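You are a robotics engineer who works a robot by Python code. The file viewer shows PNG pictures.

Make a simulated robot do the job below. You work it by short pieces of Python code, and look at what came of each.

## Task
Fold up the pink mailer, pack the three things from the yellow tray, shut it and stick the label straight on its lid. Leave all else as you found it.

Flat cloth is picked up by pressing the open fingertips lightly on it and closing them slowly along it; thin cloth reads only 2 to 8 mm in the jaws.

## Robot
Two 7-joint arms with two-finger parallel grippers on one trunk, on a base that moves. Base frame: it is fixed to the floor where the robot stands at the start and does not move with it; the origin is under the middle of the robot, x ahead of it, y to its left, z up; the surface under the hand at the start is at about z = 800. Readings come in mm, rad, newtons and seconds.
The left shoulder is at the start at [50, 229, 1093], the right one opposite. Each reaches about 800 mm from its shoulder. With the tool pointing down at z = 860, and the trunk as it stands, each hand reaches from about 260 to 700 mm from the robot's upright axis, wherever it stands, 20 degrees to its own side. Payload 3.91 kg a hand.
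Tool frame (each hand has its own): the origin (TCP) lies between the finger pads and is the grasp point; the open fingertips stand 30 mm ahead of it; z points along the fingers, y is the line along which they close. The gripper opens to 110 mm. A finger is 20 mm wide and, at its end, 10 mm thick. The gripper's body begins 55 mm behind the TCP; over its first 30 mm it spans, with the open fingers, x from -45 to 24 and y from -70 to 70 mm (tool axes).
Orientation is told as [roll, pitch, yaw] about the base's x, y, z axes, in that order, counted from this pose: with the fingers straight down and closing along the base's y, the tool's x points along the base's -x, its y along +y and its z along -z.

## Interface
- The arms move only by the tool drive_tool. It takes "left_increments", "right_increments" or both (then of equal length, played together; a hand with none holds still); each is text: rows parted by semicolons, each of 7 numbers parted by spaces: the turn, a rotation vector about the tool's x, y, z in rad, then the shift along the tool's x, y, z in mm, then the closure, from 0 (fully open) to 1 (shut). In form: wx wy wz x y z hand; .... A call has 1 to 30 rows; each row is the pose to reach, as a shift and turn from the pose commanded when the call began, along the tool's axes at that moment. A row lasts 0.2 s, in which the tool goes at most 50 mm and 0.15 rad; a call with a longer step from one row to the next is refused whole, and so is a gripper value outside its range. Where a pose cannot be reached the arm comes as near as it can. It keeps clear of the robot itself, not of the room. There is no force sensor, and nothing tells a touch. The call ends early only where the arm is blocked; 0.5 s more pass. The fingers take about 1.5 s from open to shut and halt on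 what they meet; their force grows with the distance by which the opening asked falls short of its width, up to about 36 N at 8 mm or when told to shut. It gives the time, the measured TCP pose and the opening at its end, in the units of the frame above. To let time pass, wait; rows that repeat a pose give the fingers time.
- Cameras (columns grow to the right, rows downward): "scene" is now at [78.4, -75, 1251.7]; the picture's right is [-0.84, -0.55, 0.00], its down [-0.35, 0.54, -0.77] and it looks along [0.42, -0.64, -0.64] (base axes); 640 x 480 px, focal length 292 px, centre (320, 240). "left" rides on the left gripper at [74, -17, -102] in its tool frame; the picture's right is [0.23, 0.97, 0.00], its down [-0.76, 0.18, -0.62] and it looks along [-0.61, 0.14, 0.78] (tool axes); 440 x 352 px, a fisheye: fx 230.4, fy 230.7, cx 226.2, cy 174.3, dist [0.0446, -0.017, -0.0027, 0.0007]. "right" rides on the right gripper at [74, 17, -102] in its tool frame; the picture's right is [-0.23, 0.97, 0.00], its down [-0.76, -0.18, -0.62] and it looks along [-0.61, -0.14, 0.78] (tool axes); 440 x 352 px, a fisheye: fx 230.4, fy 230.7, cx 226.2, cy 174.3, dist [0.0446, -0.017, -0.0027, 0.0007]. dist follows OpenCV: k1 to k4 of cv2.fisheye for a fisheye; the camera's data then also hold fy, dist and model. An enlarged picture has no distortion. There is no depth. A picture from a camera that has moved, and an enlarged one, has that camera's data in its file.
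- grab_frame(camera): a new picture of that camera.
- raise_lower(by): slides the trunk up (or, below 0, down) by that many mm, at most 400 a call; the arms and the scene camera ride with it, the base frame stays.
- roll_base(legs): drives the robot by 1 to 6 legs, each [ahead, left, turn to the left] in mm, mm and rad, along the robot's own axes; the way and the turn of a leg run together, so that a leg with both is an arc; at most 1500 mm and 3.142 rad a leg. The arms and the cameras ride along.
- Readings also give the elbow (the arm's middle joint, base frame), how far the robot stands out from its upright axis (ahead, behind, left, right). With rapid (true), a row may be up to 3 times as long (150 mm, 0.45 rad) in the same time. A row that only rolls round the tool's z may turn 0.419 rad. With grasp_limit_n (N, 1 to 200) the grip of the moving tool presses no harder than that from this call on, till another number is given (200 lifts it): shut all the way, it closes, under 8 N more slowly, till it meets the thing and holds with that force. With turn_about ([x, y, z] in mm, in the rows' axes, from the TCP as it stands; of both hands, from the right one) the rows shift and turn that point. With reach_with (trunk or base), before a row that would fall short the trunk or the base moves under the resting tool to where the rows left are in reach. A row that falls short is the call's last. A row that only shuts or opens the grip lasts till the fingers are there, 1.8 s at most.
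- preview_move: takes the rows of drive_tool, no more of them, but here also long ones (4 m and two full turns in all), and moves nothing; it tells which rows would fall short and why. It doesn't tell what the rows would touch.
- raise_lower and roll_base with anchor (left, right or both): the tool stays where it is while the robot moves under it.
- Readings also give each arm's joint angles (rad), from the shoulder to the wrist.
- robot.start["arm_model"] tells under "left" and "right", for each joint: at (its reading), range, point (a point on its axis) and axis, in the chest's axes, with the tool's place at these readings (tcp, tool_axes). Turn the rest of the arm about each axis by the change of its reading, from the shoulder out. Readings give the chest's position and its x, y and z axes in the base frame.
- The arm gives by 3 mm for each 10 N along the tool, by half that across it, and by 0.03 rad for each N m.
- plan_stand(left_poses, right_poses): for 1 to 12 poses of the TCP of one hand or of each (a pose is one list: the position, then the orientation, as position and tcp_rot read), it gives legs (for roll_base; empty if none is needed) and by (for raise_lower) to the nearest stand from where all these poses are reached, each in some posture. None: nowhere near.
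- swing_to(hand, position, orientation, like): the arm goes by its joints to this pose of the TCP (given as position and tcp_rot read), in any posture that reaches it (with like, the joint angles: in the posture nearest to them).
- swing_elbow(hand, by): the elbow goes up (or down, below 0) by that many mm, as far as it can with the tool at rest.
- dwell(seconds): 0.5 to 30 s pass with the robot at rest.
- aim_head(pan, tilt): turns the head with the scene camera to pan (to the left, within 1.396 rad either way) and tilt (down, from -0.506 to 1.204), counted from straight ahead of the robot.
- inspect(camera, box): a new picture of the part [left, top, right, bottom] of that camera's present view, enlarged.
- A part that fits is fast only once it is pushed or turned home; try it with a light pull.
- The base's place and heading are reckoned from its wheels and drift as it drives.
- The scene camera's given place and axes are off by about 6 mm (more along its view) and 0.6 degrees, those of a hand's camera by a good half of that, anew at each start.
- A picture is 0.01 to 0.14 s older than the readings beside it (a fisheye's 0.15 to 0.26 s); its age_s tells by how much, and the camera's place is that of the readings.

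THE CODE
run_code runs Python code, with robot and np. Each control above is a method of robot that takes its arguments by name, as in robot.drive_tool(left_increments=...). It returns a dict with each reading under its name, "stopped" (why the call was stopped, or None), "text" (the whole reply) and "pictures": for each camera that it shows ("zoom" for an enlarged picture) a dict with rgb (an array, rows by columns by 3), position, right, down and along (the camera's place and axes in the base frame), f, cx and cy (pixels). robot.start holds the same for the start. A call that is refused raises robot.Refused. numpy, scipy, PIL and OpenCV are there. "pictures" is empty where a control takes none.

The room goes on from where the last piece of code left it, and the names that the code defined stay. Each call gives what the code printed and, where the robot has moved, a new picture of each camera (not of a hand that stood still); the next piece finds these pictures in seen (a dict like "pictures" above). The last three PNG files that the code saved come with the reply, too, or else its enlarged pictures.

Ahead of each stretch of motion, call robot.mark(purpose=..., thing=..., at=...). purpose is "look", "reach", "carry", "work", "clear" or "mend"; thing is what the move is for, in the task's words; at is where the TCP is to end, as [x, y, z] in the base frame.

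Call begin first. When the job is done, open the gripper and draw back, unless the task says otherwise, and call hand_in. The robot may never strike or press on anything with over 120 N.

Request:
begin()

```text
The code runs in /workdir/runs/start0.
clock: 0.0
left_position: [415.2, -32.2, 1026.0]
left_tcp_rot: [0.0, 0.001, 0.0]
left_gripper_width: 110.0
left_joint angles: [1.724, 0.143, -1.361, 1.541, 1.721, -1.805, 1.433]
left_elbow: [352.2, 255.6, 1142.5]
right_position: [330.6, -472.6, 1041.9]
right_tcp_rot: [-0.001, -0.001, 0.0]
right_gripper_width: 110.0
right_joint angles: [0.731, 1.578, -0.276, 1.862, 1.716, -2.004, 0.319]
right_elbow: [66.1, -538.8, 1101.0]
trunk travel left (down, up): [-313.0, 190.0]
robot x, y, heading: [0.8, 0.6, -0.002]
stands out: [460.0, 295.0, 312.0, 594.0]
chest position: [-0.0, 1.1, 1091.3]
chest axes: [[1.0, 0.0, 0.0], [0.0, 1.0, 0.0], [0.0, 0.0, 1.0]]
head pan, tilt: [-0.991, 0.695]
at 0 s; pictures: scene, right, left
```

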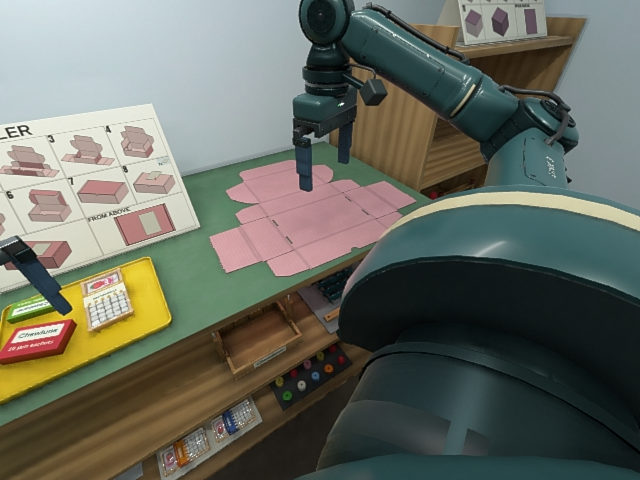

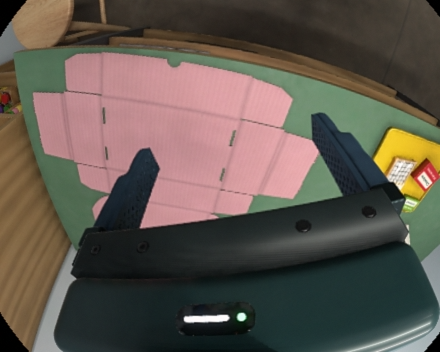

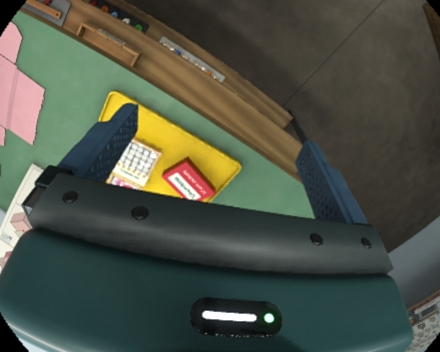

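```python
import json
from PIL import Image
print({k:(v if k not in('pictures','arm_model','text') else None) for k,v in robot.start.items()})
print(robot.start['arm_model'])
for k,p in robot.start['pictures'].items():
    print(k,{a:b for a,b in p.items() if a!='rgb'})
r=robot.inspect(camera='scene',box=[0,90,213,290])
Image.fromarray(r['pictures']['zoom']['rgb']).save('a.png')
r=robot.inspect(camera='scene',box=[200,140,430,300])
Image.fromarray(r['pictures']['zoom']['rgb']).save('b.png')
print({a:b for a,b in r['pictures']['zoom'].items() if a!='rgb'}, r['pictures']['zoom']['rgb'].shape)
r=robot.inspect(camera='scene',box=[0,240,200,400])
Image.fromarray(r['pictures']['zoom']['rgb']).save('c.png')
```

```text
{'stopped': None, 'text': None, 'clock': 0.0, 'left_position': [415.2, -32.2, 1026.0], 'left_tcp_rot': [0.0, 0.001, 0.0], 'left_gripper_width': 110.0, 'left_joint angles': [1.724, 0.143, -1.361, 1.541, 1.721, -1.805, 1.433], 'left_elbow': [352.2, 255.6, 1142.5], 'right_position': [330.6, -472.6, 1041.9], 'right_tcp_rot': [-0.001, -0.001, 0.0], 'right_gripper_width': 110.0, 'right_joint angles': [0.731, 1.578, -0.276, 1.862, 1.716, -2.004, 0.319], 'right_elbow': [66.1, -538.8, 1101.0], 'trunk travel left (down, up)': [-313.0, 190.0], 'robot x, y, heading': [0.8, 0.6, -0.002], 'stands out': [460.0, 295.0, 312.0, 594.0], 'chest position': [-0.0, 1.1, 1091.3], 'chest axes': [[1.0, 0.0, 0.0], [0.0, 1.0, 0.0], [0.0, 0.0, 1.0]], 'head pan, tilt': [-0.991, 0.695], 'pictures': None, 'arm_model': None}
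{'left': {'at': [1.72421, 0.14242, -1.36153, 1.5406, 1.72002, -1.80397, 1.43239], 'range': [[-1.15192, 2.96706], [-0.40143, 2.56563], [-2.56563, 2.56563], [0.03491, 2.51327], [-2.86234, 2.86234], [-2.00713, 2.00713], [-3.00197, 3.00197]], 'point': [[50.0, 164.6, 0.0], [50.0, 229.0, 0.0], [141.0, 242.2, 14.1], [355.4, 253.6, 51.4], [387.8, 164.6, 76.5], [415.3, -32.0, 123.6], [415.3, -32.0, 68.6]], 'axis': [[0.0, -1.0, 0.0], [-0.1528, 0.0, 0.9883], [-0.9783, -0.1419, -0.1513], [0.1786, -0.2057, -0.9622], [-0.135, 0.9635, -0.231], [-0.9903, -0.1386, 0.0003], [0.0003, 0.0, 1.0]], 'slides': [False, False, False, False, False, False, False], 'tcp': [415.3, -32.0, -66.4], 'tool_axes': [[-1.0, -0.0006, 0.0003], [-0.0006, 1.0, 0.0], [-0.0003, 0.0, -1.0]]}, 'right': {'at': [0.73112, 1.57743, -0.27559, 1.86174, 1.71514, -2.00434, 0.31905], 'range': [[-1.15192, 2.96706], [-0.40143, 2.56563], [-2.56563, 2.56563], [0.03491, 2.51327], [-2.86234, 2.86234], [-2.00713, 2.00713], [-3.00197, 3.00197]], 'point': [[50.0, -164.6, 0.0], [50.0, -229.0, 0.0], [49.6, -322.0, 0.5], [66.6, -539.0, 10.3], [154.4, -530.8, 53.3], [330.1, -472.6, 139.0], [330.1, -472.7, 84.0]], 'axis': [[0.0, -1.0, 0.0], [-0.7444, 0.0, -0.6677], [-0.0045, -1.0, 0.005], [-0.4399, 0.0064, 0.898], [0.8615, 0.2852, 0.42], [0.314, -0.9494, 0.0004], [0.0001, -0.0004, -1.0]], 'slides': [False, False, False, False, False, False, False], 'tcp': [330.1, -472.7, -51.0], 'tool_axes': [[-1.0, -0.0004, -0.0001], [-0.0004, 1.0, -0.0004], [0.0001, -0.0004, -1.0]]}}
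scene {'position': array([  78.4,  -75. , 1251.7]), 'right': array([-0.8367, -0.5476,  0.    ]), 'down': array([-0.3507,  0.5359, -0.768 ]), 'along': array([ 0.4206, -0.6426, -0.6404]), 'f': 292.0, 'cx': 320.0, 'cy': 240.0, 'age_s': 0.092}
right {'position': array([ 256.6, -455.4, 1142.8]), 'right': array([ 2.267e-01,  9.739e-01, -1.000e-04]), 'down': array([ 0.7611, -0.1771,  0.6241]), 'along': array([ 0.6077, -0.1415, -0.7814]), 'f': 230.4, 'cx': 226.2, 'cy': 174.3, 'fy': 230.7, 'dist': array([ 0.0446, -0.017 , -0.0027,  0.0007]), 'model': 'fisheye', 'age_s': 0.213}
left {'position': array([ 341.6,  -50.4, 1128.4]), 'right': array([-2.279e-01,  9.737e-01,  2.000e-04]), 'down': array([0.762 , 0.1782, 0.6226]), 'along': array([ 0.6062,  0.142 , -0.7826]), 'f': 230.4, 'cx': 226.2, 'cy': 174.3, 'fy': 230.7, 'dist': array([ 0.0446, -0.017 , -0.0027,  0.0007]), 'model': 'fisheye', 'age_s': 0.224}
{'position': array([  78.4,  -75. , 1251.7]), 'right': array([-0.8367, -0.5476,  0.    ]), 'down': array([-0.3507,  0.5359, -0.768 ]), 'along': array([ 0.4206, -0.6426, -0.6404]), 'f': 812.6, 'cx': 333.9, 'cy': 295.7, 'age_s': 0.092} (480, 640, 3)
at 0 s; pictures: a.png, b.png, c.png
```

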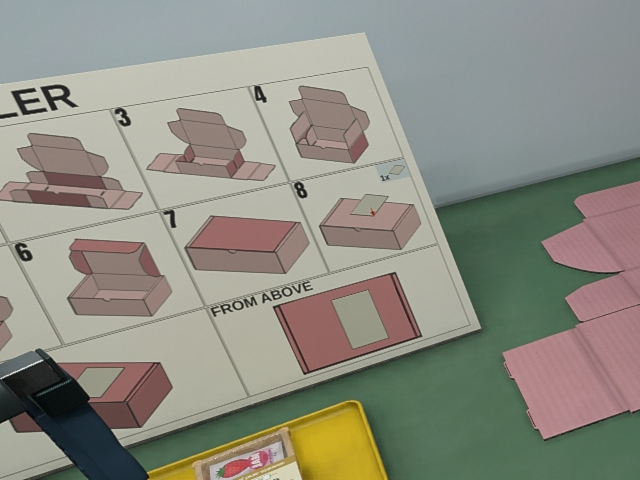

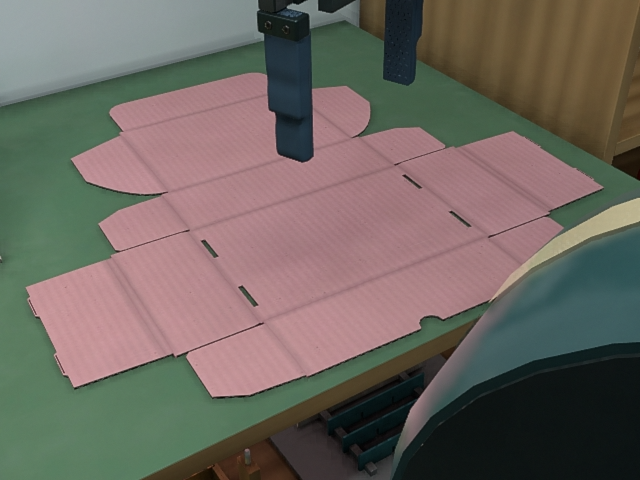

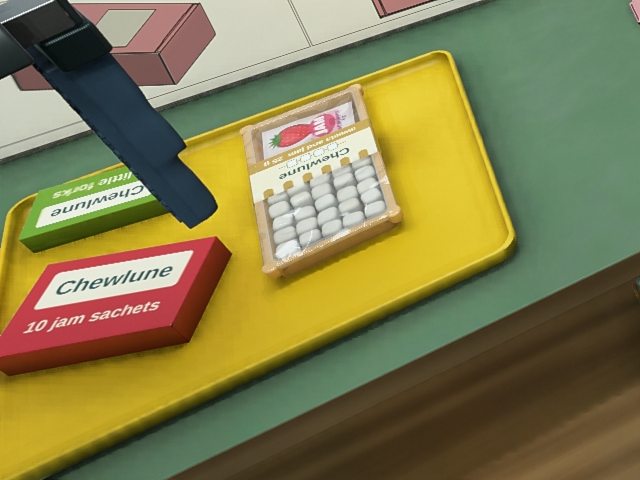

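```python
robot.mark(purpose='look',thing='instruction board and label',at=[415,-32,1026])
r=robot.aim_head(pan=-0.25,tilt=0.6)
print(r['text'])
```

```text
clock: 1.5
left_position: [415.2, -32.2, 1026.0]
left_tcp_rot: [0.0, 0.001, 0.0]
left_gripper_width: 110.0
left_joint angles: [1.724, 0.143, -1.361, 1.541, 1.721, -1.805, 1.433]
left_elbow: [352.2, 255.6, 1142.5]
right_position: [330.6, -472.6, 1041.9]
right_tcp_rot: [-0.001, -0.001, 0.0]
right_gripper_width: 110.0
right_joint angles: [0.731, 1.578, -0.276, 1.862, 1.716, -2.004, 0.319]
right_elbow: [66.1, -538.8, 1101.0]
trunk travel left (down, up): [-313.0, 190.0]
robot x, y, heading: [0.8, 0.6, -0.002]
stands out: [460.0, 295.0, 312.0, 594.0]
chest position: [-0.0, 1.1, 1091.3]
chest axes: [[1.0, 0.0, 0.0], [0.0, 1.0, 0.0], [0.0, 0.0, 1.0]]
head pan, tilt: [-0.248, 0.6]
at 1 s; pictures: scene
```

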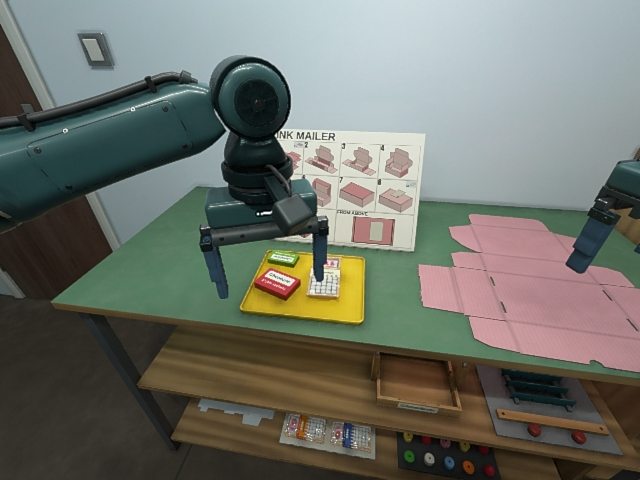

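```python
def zoom(cam,box,name=None):
    r=robot.inspect(camera=cam,box=box)
    p=r['pictures']['zoom']
    if name: Image.fromarray(p['rgb']).save(name)
    return p
S1=seen['scene']
print({a:b for a,b in S1.items() if a!='rgb'})
z=zoom('scene',[270,125,430,255],'a.png')
z=zoom('scene',[220,230,380,340],'b.png')
z=zoom('scene',[170,340,630,480],'c.png')
```

```text
{'position': array([ 119.7,  -23. , 1260.4]), 'right': array([-0.2459, -0.9693,  0.    ]), 'down': array([-0.5472,  0.1388, -0.8254]), 'along': array([ 0.8   , -0.203 , -0.5646]), 'f': 292.0, 'cx': 320.0, 'cy': 240.0, 'age_s': 0.081}
at 1 s; pictures: a.png, b.png, c.png
```

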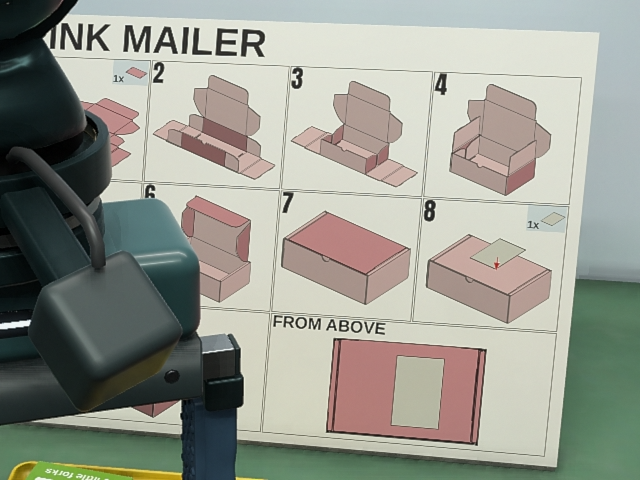

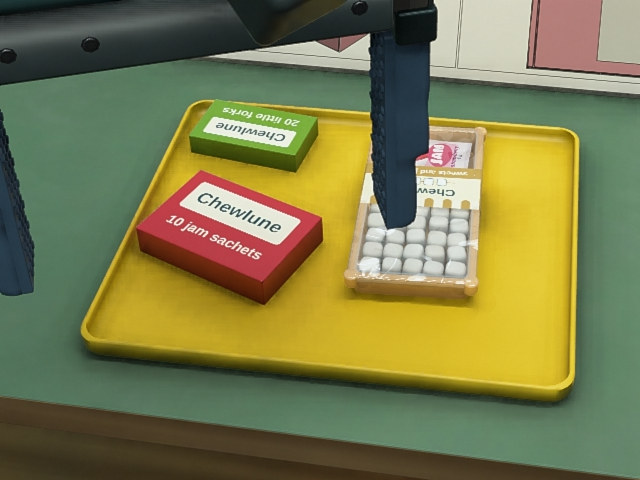

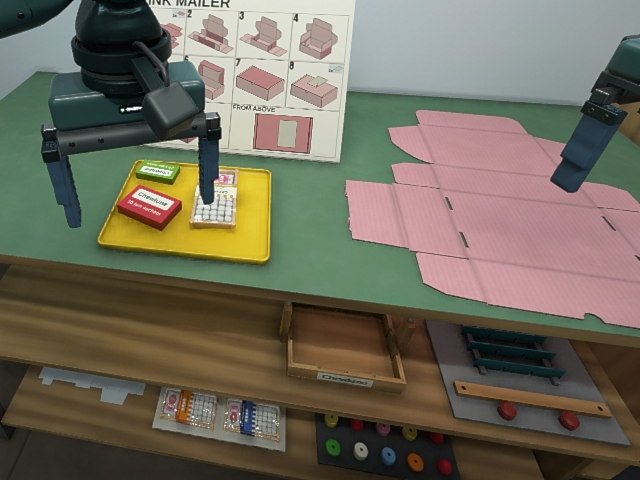

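```python
z=zoom('right',[0,0,220,260],'a.png'); print({a:b for a,b in z.items() if a!='rgb'})
z=zoom('right',[100,20,380,240],'b.png'); print({a:b for a,b in z.items() if a!='rgb'})
z=zoom('left',[0,0,300,280],'c.png'); print({a:b for a,b in z.items() if a!='rgb'})
```

```text
{'position': array([ 256.6, -455.4, 1142.8]), 'right': array([ 2.268e-01,  9.739e-01, -1.000e-04]), 'down': array([ 0.7611, -0.1772,  0.624 ]), 'along': array([ 0.6077, -0.1415, -0.7815]), 'f': 161.5, 'cx': 346.1, 'cy': 346.1, 'age_s': 0.235}
{'position': array([ 256.6, -455.4, 1142.8]), 'right': array([ 2.268e-01,  9.739e-01, -1.000e-04]), 'down': array([ 0.7611, -0.1772,  0.624 ]), 'along': array([ 0.6077, -0.1415, -0.7815]), 'f': 267.1, 'cx': 190.7, 'cy': 299.2, 'age_s': 0.235}
{'position': array([ 341.6,  -50.4, 1128.4]), 'right': array([-2.279e-01,  9.737e-01,  2.000e-04]), 'down': array([0.762 , 0.1782, 0.6225]), 'along': array([ 0.6062,  0.142 , -0.7826]), 'f': 152.1, 'cx': 326.1, 'cy': 326.1, 'age_s': 0.246}
at 1 s; pictures: a.png, b.png, c.png
```

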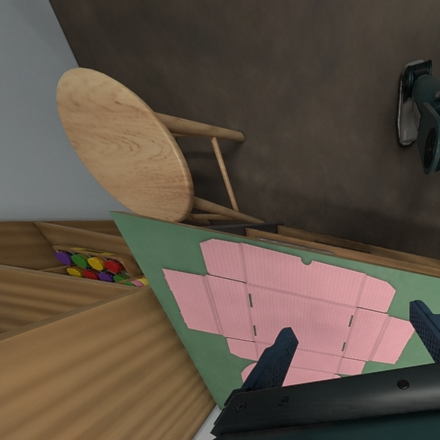

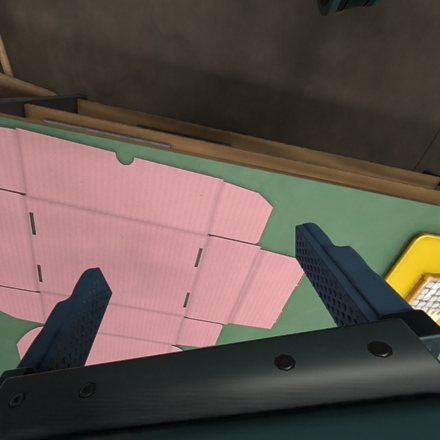

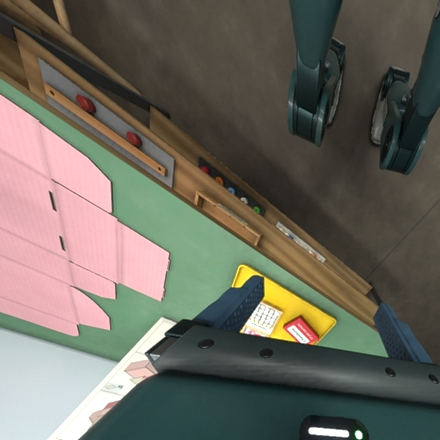

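```python
import cv2
def ray(p,u,v):
    if p.get('model')=='fisheye':
        K=np.array([[p['f'],0,p['cx']],[0,p['fy'],p['cy']],[0,0,1.]])
        x,y=cv2.fisheye.undistortPoints(np.array([[[u,v]]],float),K,np.array(p['dist'],float))[0,0]
    else:
        x,y=(u-p['cx'])/p['f'],(v-p['cy'])/p['f']
    d=np.array(p['along'])+x*np.array(p['right'])+y*np.array(p['down'])
    return d/np.linalg.norm(d)
def hit(p,u,v,z=800.):
    d=ray(p,u,v); o=np.array(p['position'],float)
    return o+d*(z-o[2])/d[2]
def proj(p,P):
    P=np.asarray(P,float); d=P-np.array(p['position'])
    x=d@np.array(p['right']);y=d@np.array(p['down']);z=d@np.array(p['along'])
    if p.get('model')=='fisheye':
        rr=np.hypot(x,y); th=np.arctan2(rr,z); k=p['dist']
        td=th*(1+k[0]*th**2+k[1]*th**4+k[2]*th**6+k[3]*th**8)
        s=td/np.maximum(rr,1e-9)
        return np.stack([p['cx']+p['f']*x*s,p['cy']+p['fy']*y*s],-1)
    z=np.where(z>1,z,np.nan)
    return np.stack([p['cx']+p['f']*x/z,p['cy']+p['f']*y/z],-1)
def tri(obs):
    A=np.zeros((3,3));b=np.zeros(3)
    for p,u,v in obs:
        d=ray(p,u,v);M=np.eye(3)-np.outer(d,d);A+=M;b+=M@np.array(p['position'])
    X=np.linalg.solve(A,b)
    return X,[np.linalg.norm(np.cross(X-np.array(p['position']),ray(p,u,v))) for p,u,v in obs]
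S0=robot.start['pictures']['scene']
for uv in [(53,303),(197,187),(640,385),(590,212),(420,265),(422,305)]:
    print(uv,hit(S1,*uv).round(0))
for uv in [(0,432),(328,141),(432,200),(210,238),(224,273),(383,181),(417,201)]:
    print(uv,hit(S0,*uv).round(0))
print(tri([(S1,420,265),(S0,210,237)]),tri([(S1,422,305),(S0,225,273)]))
```

```text
(53, 303) [682. 419. 800.]
(197, 187) [1233.  177.  800.]
(640, 385) [ 242. -588.  800.]
(590, 212) [  713. -1078.   800.]
(420, 265) [ 605. -402.  800.]
(422, 305) [ 484. -337.  800.]
(0, 432) [515.  47. 800.]
(328, 141) [  692. -1073.   800.]
(432, 200) [ 203. -857.  800.]
(210, 238) [ 603. -388.  800.]
(224, 273) [ 486. -325.  800.]
(383, 181) [ 368. -884.  800.]
(417, 201) [ 238. -828.  800.]
(array([ 537.73583397, -349.75289799,  861.04595812]), [np.float64(1.9382694143003654), np.float64(1.938269414300402)]) (array([ 438.68980642, -298.07147955,  853.87831048]), [np.float64(2.5109615094443383), np.float64(2.510961509444294)])
at 1 s; pictures: none, as the robot has not moved
```

```python
R0=robot.start['pictures']['right'];L0=robot.start['pictures']['left']
# slot centres etc.
Za=zoom('right',[60,40,270,230])
im=Image.fromarray(Za['rgb']);print(im.size);im.resize((im.width*2,im.height*2),Image.LANCZOS).save('a.png')
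Zb=zoom('scene',[400,200,640,380]);Image.fromarray(Zb['rgb']).save('b.png')
def ortho(p,org,ang,ur,vr,z=800.,s=1.0,grid=50,name=None):
    # picture up = +u (ahead), picture left = +v
    eu=np.array([np.cos(ang),np.sin(ang),0]);ev=np.array([-np.sin(ang),np.cos(ang),0])
    us=np.arange(ur[1],ur[0],-1/s);vs=np.arange(vr[1],vr[0],-1/s)
    U,V=np.meshgrid(us,vs,indexing='ij')
    P=np.array([org[0],org[1],z])+U[...,None]*eu+V[...,None]*ev
    uv=np.nan_to_num(proj(p,P),nan=-1).astype(np.float32)
    out=cv2.remap(p['rgb'],uv[...,0],uv[...,1],cv2.INTER_CUBIC)
    if grid:
        for u in np.arange(np.ceil(ur[0]/grid)*grid,ur[1],grid):
            y=int(round((ur[1]-u)*s));cv2.line(out,(0,y),(12,y),(255,255,0),1);cv2.putText(out,str(int(u)),(14,y+4),0,0.35,(255,255,0),1)
            for v in np.arange(np.ceil(vr[0]/grid)*grid,vr[1],grid):
                x=int(round((vr[1]-v)*s));cv2.drawMarker(out,(x,y),(0,0,255),0,5,1)
        for v in np.arange(np.ceil(vr[0]/grid)*grid,vr[1],grid):
            x=int(round((vr[1]-v)*s));cv2.putText(out,str(int(v)),(x-12,10),0,0.35,(255,255,0),1)
    if name: Image.fromarray(out).save(name)
    return out
o1=ortho(S1,(0,0),-0.412,(400,1150),(-900,750),s=0.6,grid=100)
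o2=ortho(S0,(0,0),-0.412,(400,1150),(-900,750),s=0.6,grid=100)
Image.fromarray(np.vstack([o1,o2])).save('c.png')
```

```text
(440, 440)
at 1 s; pictures: a.png, b.png, c.png
```

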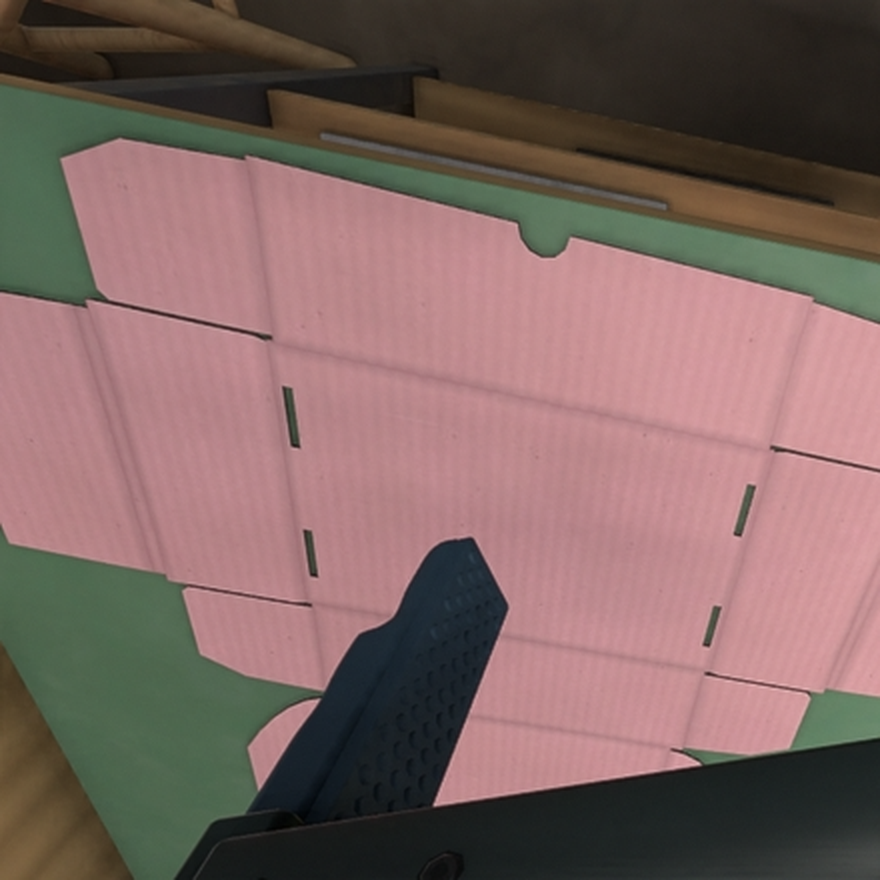

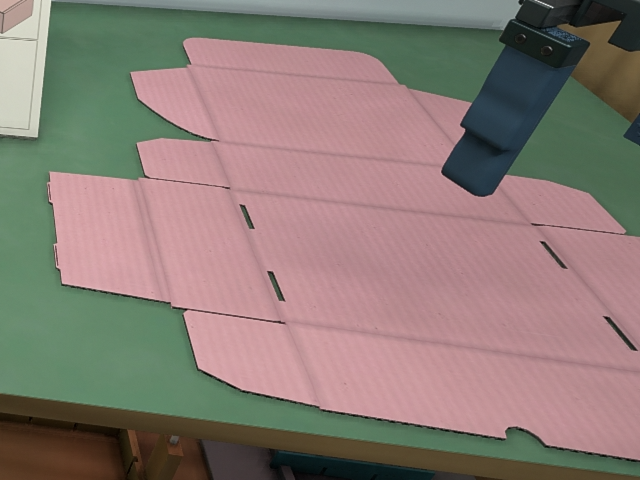

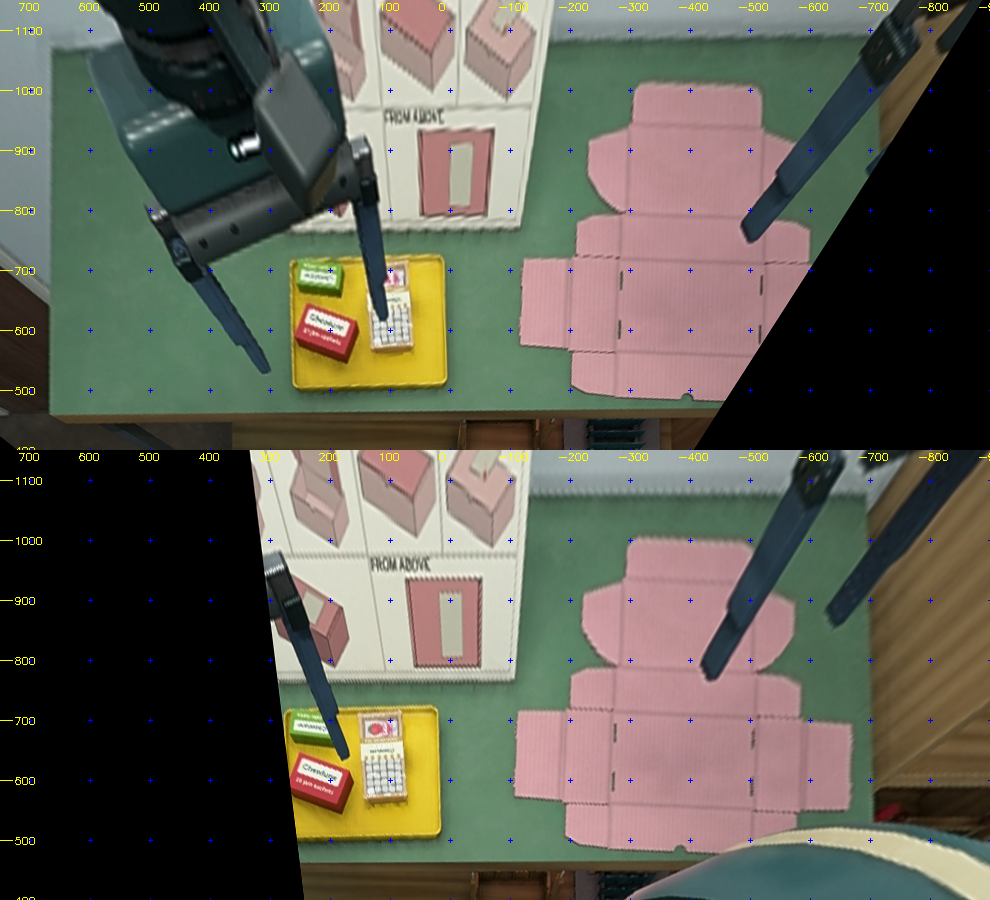

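```python
for a,b in [((744,510),(276,286)),((711,626),(246,216)),((291,417),(620,333)),((311,553),(553,254))]:
    X,e=tri([(Za,a[0]/2-.25,a[1]/2-.25),(Zb,*b)]);print(X.round(1),np.round(e,1), hit(Za,a[0]/2,a[1]/2).round(0),hit(Zb,*b).round(0))
z=zoom('scene',[100,150,320,315],'a.png')
z=zoom('left',[150,100,440,330],'b.png')
```

```text
[ 435.3 -488.3  812.5] [6.1 6.1] [ 450. -489.  800.] [ 437. -499.  800.]
[ 505.9 -522.1  813.3] [4.8 4.8] [ 523. -525.  800.] [ 511. -534.  800.]
[ 336.1 -684.1  816.6] [7.9 7.9] [ 349. -694.  800.] [ 336. -710.  800.]
[ 402.8 -710.7  823.3] [6.6 6.6] [ 422. -730.  800.] [ 410. -745.  800.]
at 1 s; pictures: a.png, b.png
```

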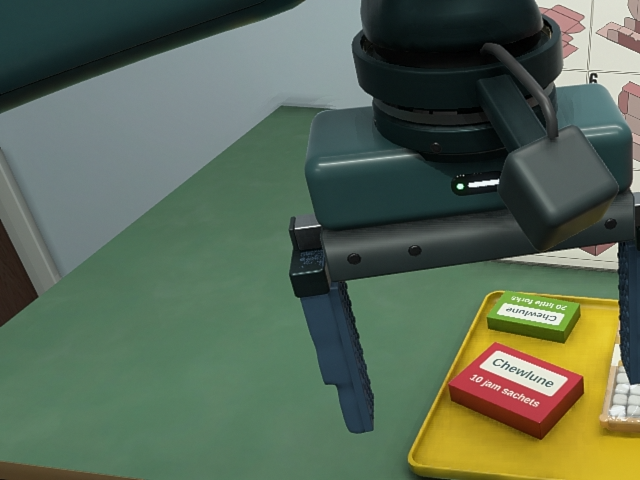

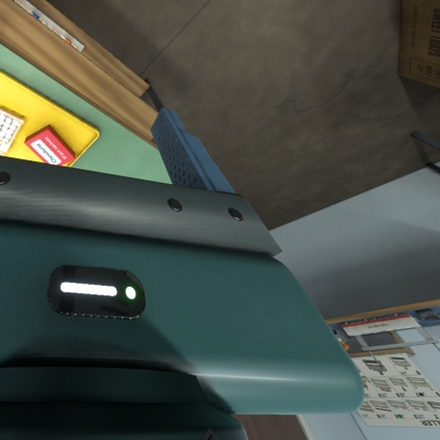

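```python
robot.mark(purpose='look',thing='label',at=[415,-32,1026])
r=robot.aim_head(pan=1.3,tilt=0.35)
```

```text
at 4 s; pictures: scene
```

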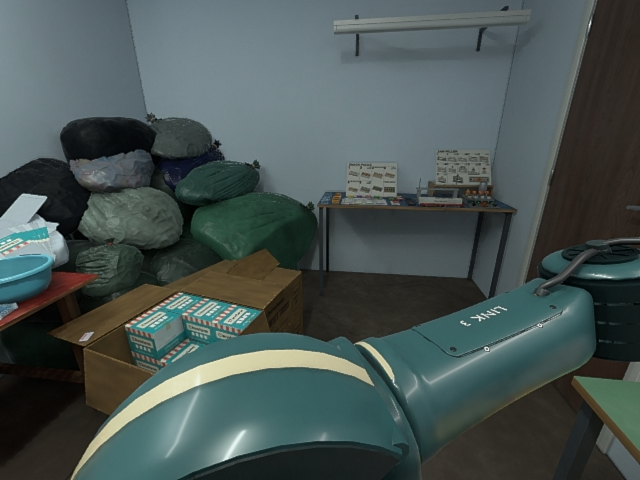

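```python
S2=seen['scene']
z=zoom('scene',[315,140,420,220],'a.png')
z=zoom('scene',[410,140,520,220],'b.png')
z=zoom('scene',[0,180,240,400],'c.png')
```

```text
at 4 s; pictures: a.png, b.png, c.png
```

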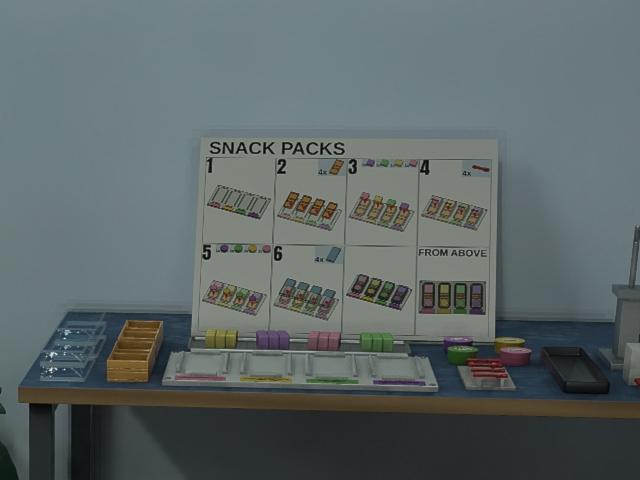

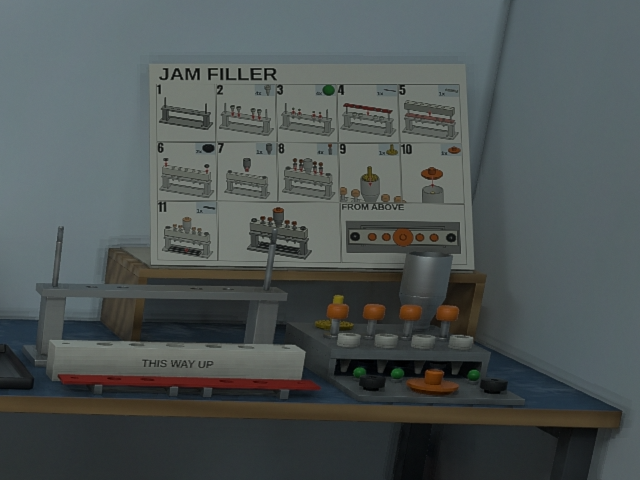

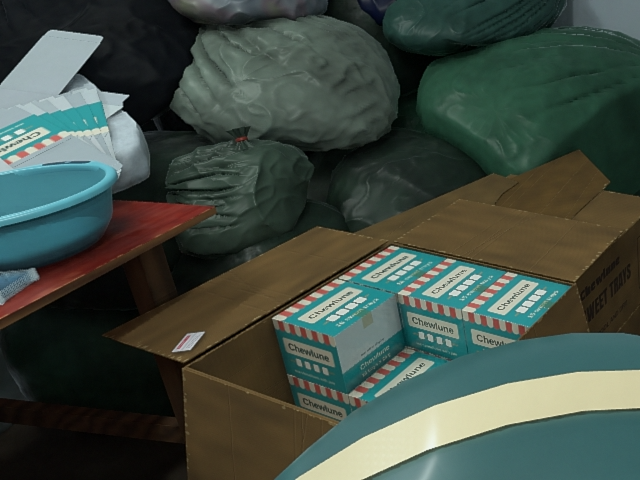

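```python
ang=-0.412
def T(P): 
    P=np.asarray(P);return np.array([P[0]*np.cos(ang)+P[1]*np.sin(ang),-P[0]*np.sin(ang)+P[1]*np.cos(ang),P[2]])
Zl=zoom('left',[60,0,380,130]);im=Image.fromarray(Zl['rgb']);print(im.size,Zl['f'],Zl['cx'],Zl['cy']);im.resize((im.width*2,im.height*2),Image.LANCZOS).save('a.png')
Zr=zoom('right',[0,0,220,260]);im=Image.fromarray(Zr['rgb']);im.resize((im.width*2,im.height*2),Image.LANCZOS).save('b.png')
for z in (450,600):
  print('stool',z,[T(hit(Zr,u,v,z)).round(0) for u,v in [(70,68),(192,195),(170,140),(60,120),(140,212)]])
print('feet of stool',[T(hit(Zr,u,v,0)).round(0) for u,v in [(243,137),(262,222)]])
print('robot foot',[hit(Zr,u,v,0).round(0) for u,v in [(405,145),(410,62)]])
print('table',[T(hit(Zr,u,v,810)).round(0) for u,v in [(110,211),(439,282),(222,405),(150,285)]])
```

```text
(440, 440) 208.2 232.9 362.0
stool 450 [array([ 269., -991.,  450.]), array([ 452., -801.,  450.]), array([ 344., -815.,  450.]), array([  359., -1080.,   450.]), array([ 528., -986.,  450.])]
stool 600 [array([ 301., -845.,  600.]), array([ 445., -695.,  600.]), array([ 360., -707.,  600.]), array([ 372., -914.,  600.]), array([ 504., -841.,  600.])]
feet of stool [array([ 227., -817.,    0.]), array([ 524., -775.,    0.])]
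robot foot [array([  68., -137.,    0.]), array([-133., -118.,    0.])]
table [array([ 478., -683.,  810.]), array([ 483., -113.,  810.]), array([1039., -669.,  810.]), array([ 595., -685.,  810.])]
at 4 s; pictures: a.png, b.png
```

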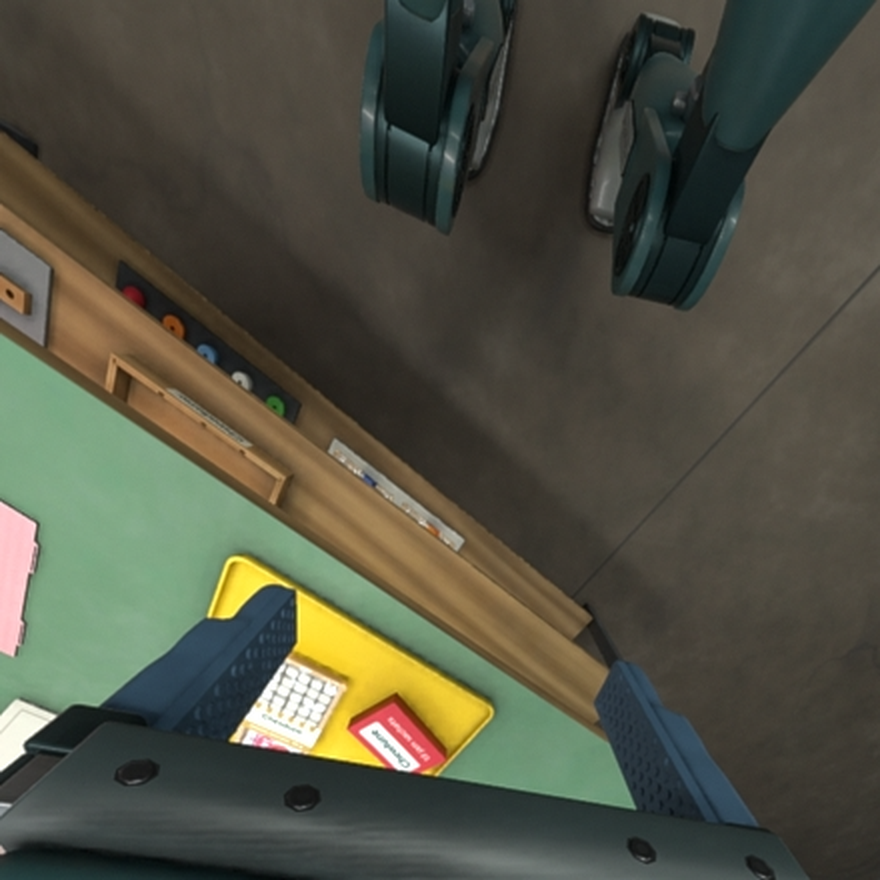

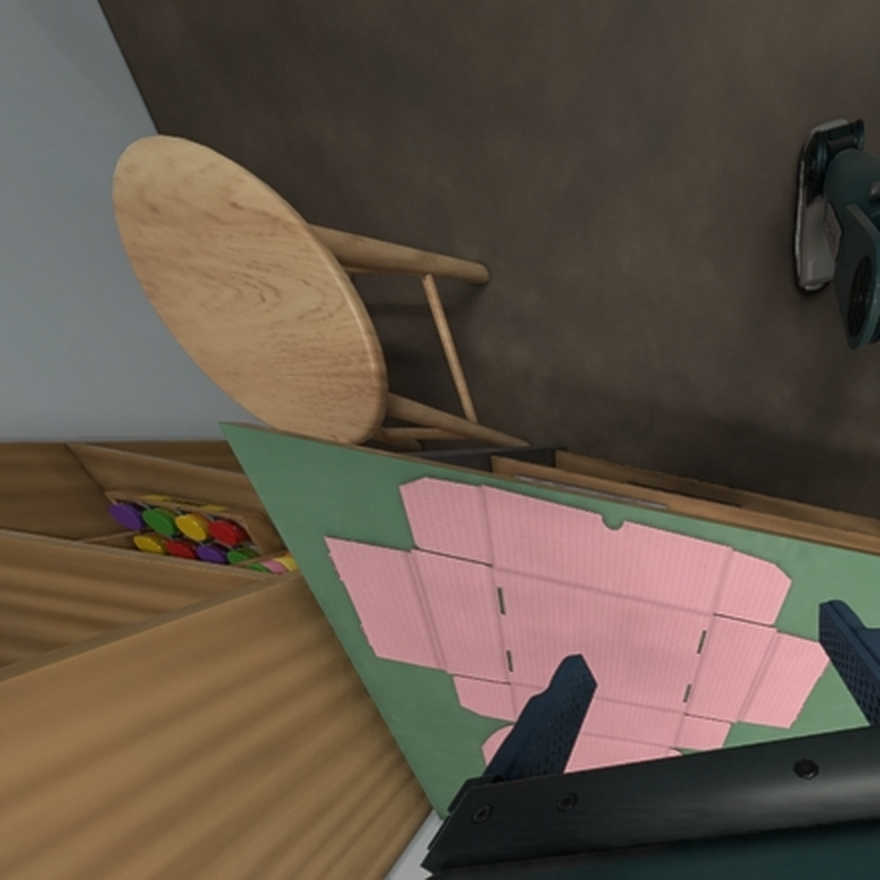

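```python
for z in (300,400,500): print(z,hit(Zl,340,153,z).round(0),hit(Zl,222,116,z).round(0))
print(tri([(Zl,215,112),(Zr,432,172)]))
# bookshelf from S0
for uv in [(328,141),(423,190),(432,200)]: print(T(hit(S0,*uv,810)).round(0))
# the top of shelf side: assume plane v=-690
def hitv(p,u,v,vv):
    d=T(ray(p,u,v));o=T(p['position']);return o+d*(vv-o[1])/d[1]
for uv in [(423,190),(437,115),(456,45),(365,80),(445,0),(440,30)]: print(uv,hitv(S0,*uv,-690).round(0))
Image.fromarray(S0['rgb']).resize((1280,960),Image.LANCZOS).save('a.png')
```

```text
300 [179. 223. 300.] [ 188. -116.  300.]
400 [199. 190. 400.] [ 206. -108.  400.]
500 [218. 157. 500.] [ 225. -100.  500.]
(array([ 197.29119702, -133.91897227,  324.9120414 ]), [np.float64(7.708841827888423), np.float64(7.708841827888434)])
[1043. -691.  810.]
[ 572. -711.  810.]
[ 520. -689.  810.]
(423, 190) [ 557. -690.  823.]
(437, 115) [ 572. -690. 1027.]
(456, 45) [ 568. -690. 1172.]
(365, 80) [ 852. -690. 1058.]
(445, 0) [ 621. -690. 1246.]
(440, 30) [ 618. -690. 1195.]
at 4 s; pictures: a.png
```

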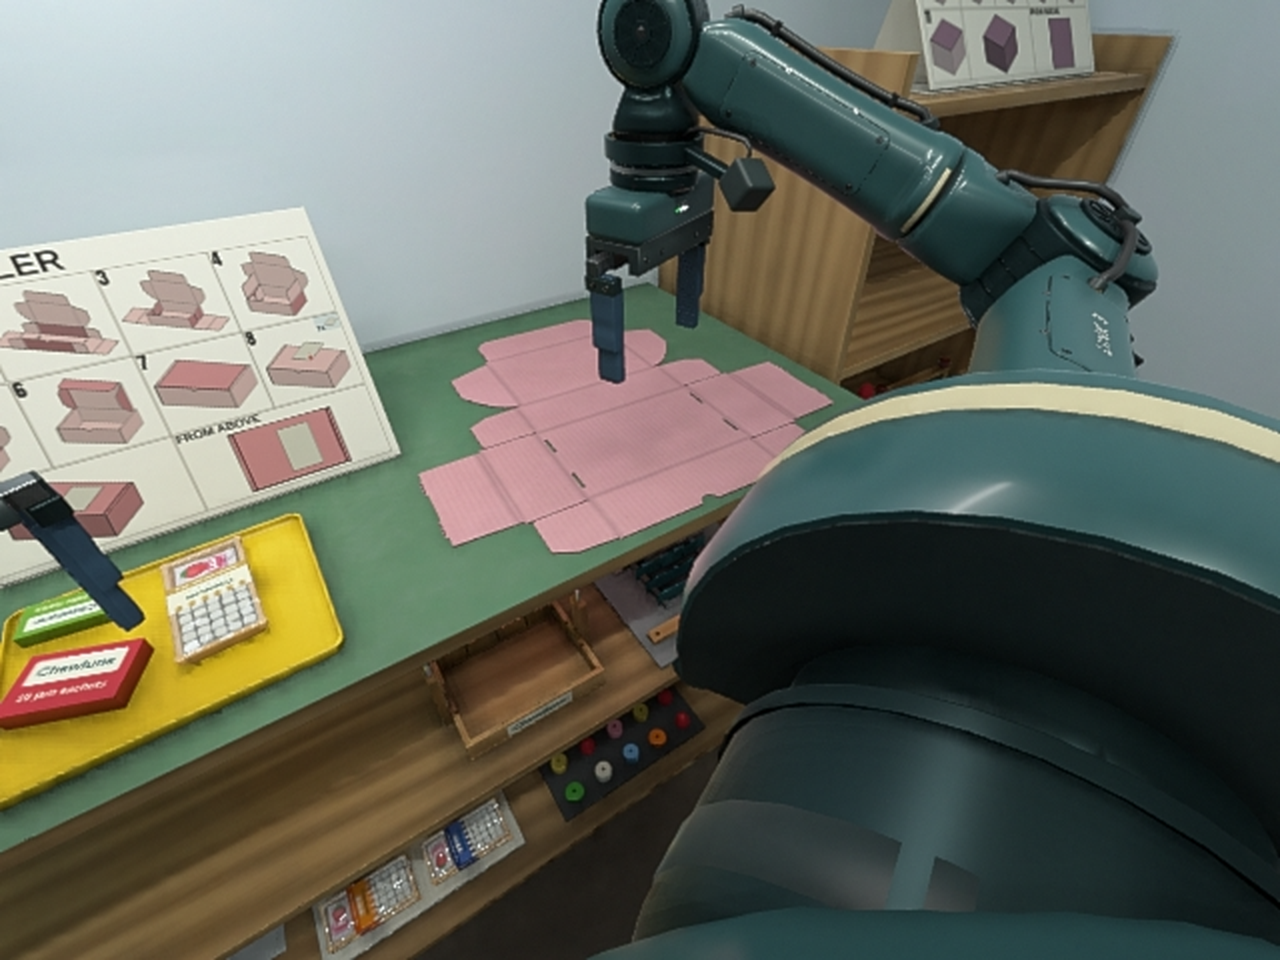

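```python
from scipy.spatial.transform import Rotation as Rot, Slerp
RT0=np.diag([-1.,1,-1])
def rpy2R(a): return Rot.from_euler('xyz',a).as_matrix()@RT0
def R2rpy(R): return Rot.from_matrix(R@RT0.T).as_euler('xyz')
last=dict(robot.start)
cmd={h:[np.array(last[h+'_position'],float),rpy2R(last[h+'_tcp_rot']),0.0] for h in('left','right')}
def sync(h):
    cmd[h][0]=np.array(last[h+'_position'],float);cmd[h][1]=rpy2R(last[h+'_tcp_rot'])
def rows_of(h,poses):
    p0,R0_,_=cmd[h];out=[]
    for p,R,g in poses:
        w=Rot.from_matrix(R0_.T@R).as_rotvec();d=R0_.T@(p-p0)
        out.append(' '.join('%.4f'%x for x in w)+' '+' '.join('%.2f'%x for x in d)+' %.4f'%min(1,max(0,g)))
    return '; '.join(out)
def lerp(a,b,t):
    w=Rot.from_matrix(a[1].T@b[1]).as_rotvec()
    return (a[0]+(b[0]-a[0])*t,a[1]@Rot.from_rotvec(w*t).as_matrix(),a[2]+(b[2]-a[2])*t)
def drive(left=None,right=None,**kw):
    global last
    n=max(len(left or []),len(right or []))
    seq={h:list(s)+[s[-1]]*(n-len(s)) for h,s in(('left',left),('right',right)) if s}
    for i in range(0,n,30):
        args={h+'_increments':rows_of(h,s[i:i+30]) for h,s in seq.items()}
        r=robot.drive_tool(**args,**kw);last=r
        for h,s in seq.items(): cmd[h]=list(s[i:i+30][-1])
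        if r['stopped']:
            print('STOPPED',r['stopped']);print(r['text']);return r
    return r
robot.mark(purpose='reach',thing='pink mailer',at=[340,250,1030])
def line(h,tgt,n):
    return [lerp(cmd[h],tgt,0.5-0.5*np.cos(np.pi*(i+1)/n)) for i in range(n)]
L=line('left',(np.array([340,260,1030.]),RT0,0),11);Rr=line('right',(np.array([340,-260,1030.]),RT0,0),11)
pv=robot.preview_move(left_increments=rows_of('left',L),right_increments=rows_of('right',Rr));print(pv['text'])
r=drive(L,Rr);print(r['text'])
r=robot.aim_head(pan=-0.3,tilt=0.6);last=r
```

```text
every row is in reach
clock: 6.2
left_position: [340.5, 261.1, 1030.4]
left_tcp_rot: [0.0, 0.001, 0.0]
left_gripper_width: 110.0
left_joint angles: [1.785, 1.15, -1.344, 2.175, 1.895, -1.862, 1.082]
left_elbow: [190.0, 504.1, 1127.9]
right_position: [339.8, -260.2, 1028.4]
right_tcp_rot: [-0.003, -0.001, 0.0]
right_gripper_width: 110.0
right_joint angles: [1.66, 1.134, -1.203, 2.18, 1.873, -1.913, 1.105]
right_elbow: [195.9, -502.2, 1112.2]
left joints allow a turn about the tool's z of: [4.014, -1.92]
right joints allow a turn about the tool's z of: [1.92, -4.014]
trunk travel left (down, up): [-313.0, 190.0]
robot x, y, heading: [0.8, 0.6, -0.002]
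stands out: [387.0, 295.0, 568.0, 569.0]
chest position: [-0.0, 1.0, 1091.2]
chest axes: [[1.0, 0.0, 0.0], [0.0, 1.0, 0.0001], [0.0, -0.0001, 1.0]]
head pan, tilt: [1.299, 0.349]
at 8 s; pictures: scene, right, left
```

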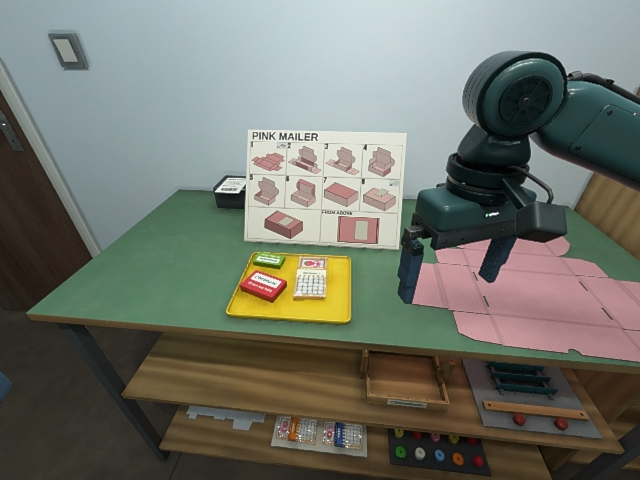

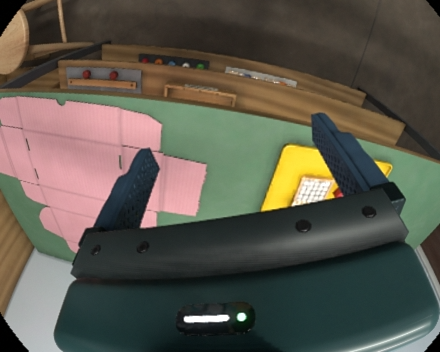

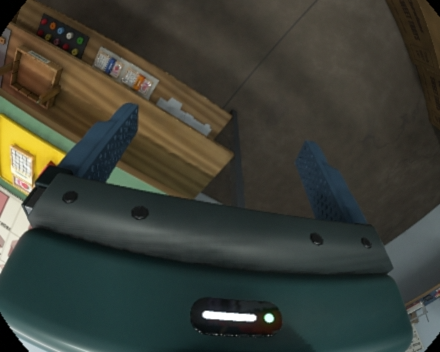

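```python
S3=seen['scene'];R3=seen['right']
Z3l=zoom('scene',[195,160,275,220],'a.png')
z=zoom('scene',[240,125,330,193],'b.png')
z=zoom('scene',[240,170,410,255]);Image.fromarray(z['rgb']).resize((1280,960),Image.LANCZOS).save('c.png')
```

```text
at 8 s; pictures: a.png, b.png, c.png
```

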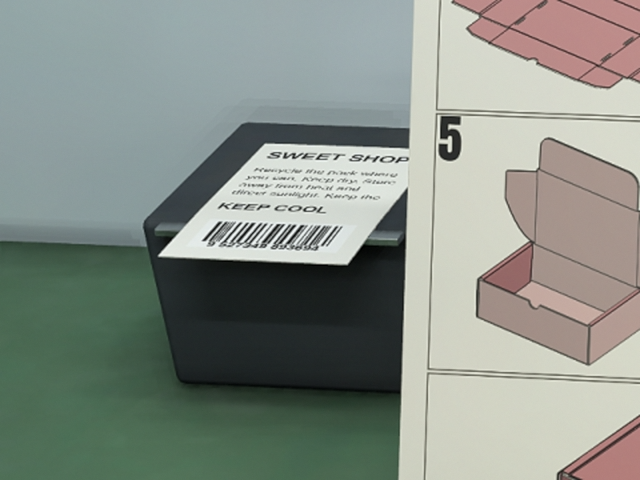

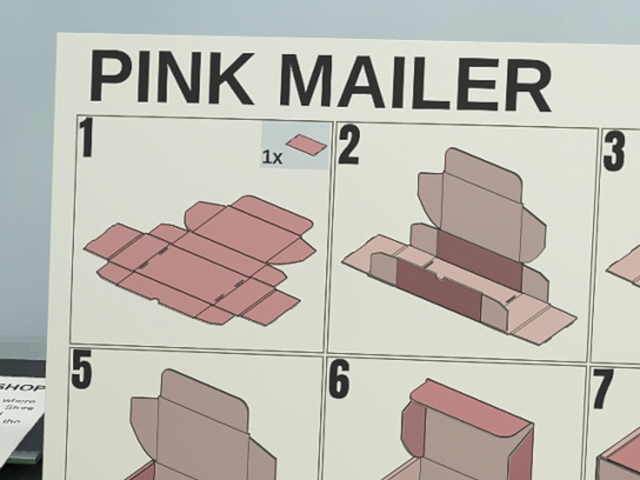

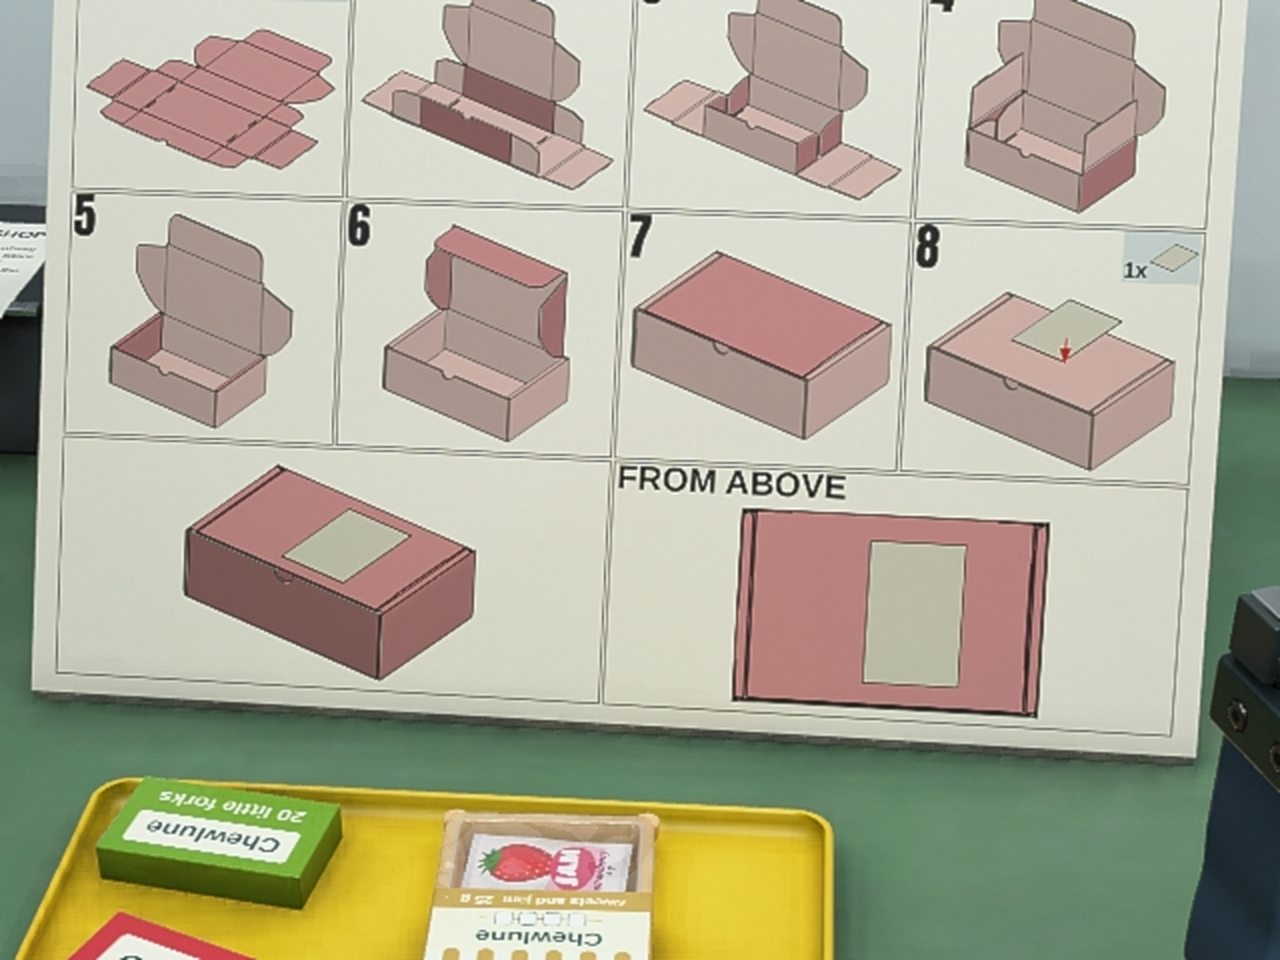

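```python
def save(p,name,k=1):
    im=Image.fromarray(p['rgb'] if isinstance(p,dict) else p)
    if k!=1: im=im.resize((int(im.width*k),int(im.height*k)),Image.LANCZOS)
    im.save(name)
Z3r=zoom('right',[70,80,220,230]);save(Z3r,'a.png',2)
Z3t=zoom('scene',[220,235,360,340]);save(Z3t,'b.png',1.5)
Z3b=zoom('scene',[400,230,640,410]);save(Z3b,'c.png',1.5)
Z3rt=zoom('right',[260,125,380,215])
```

```text
at 8 s; pictures: a.png, b.png, c.png
```

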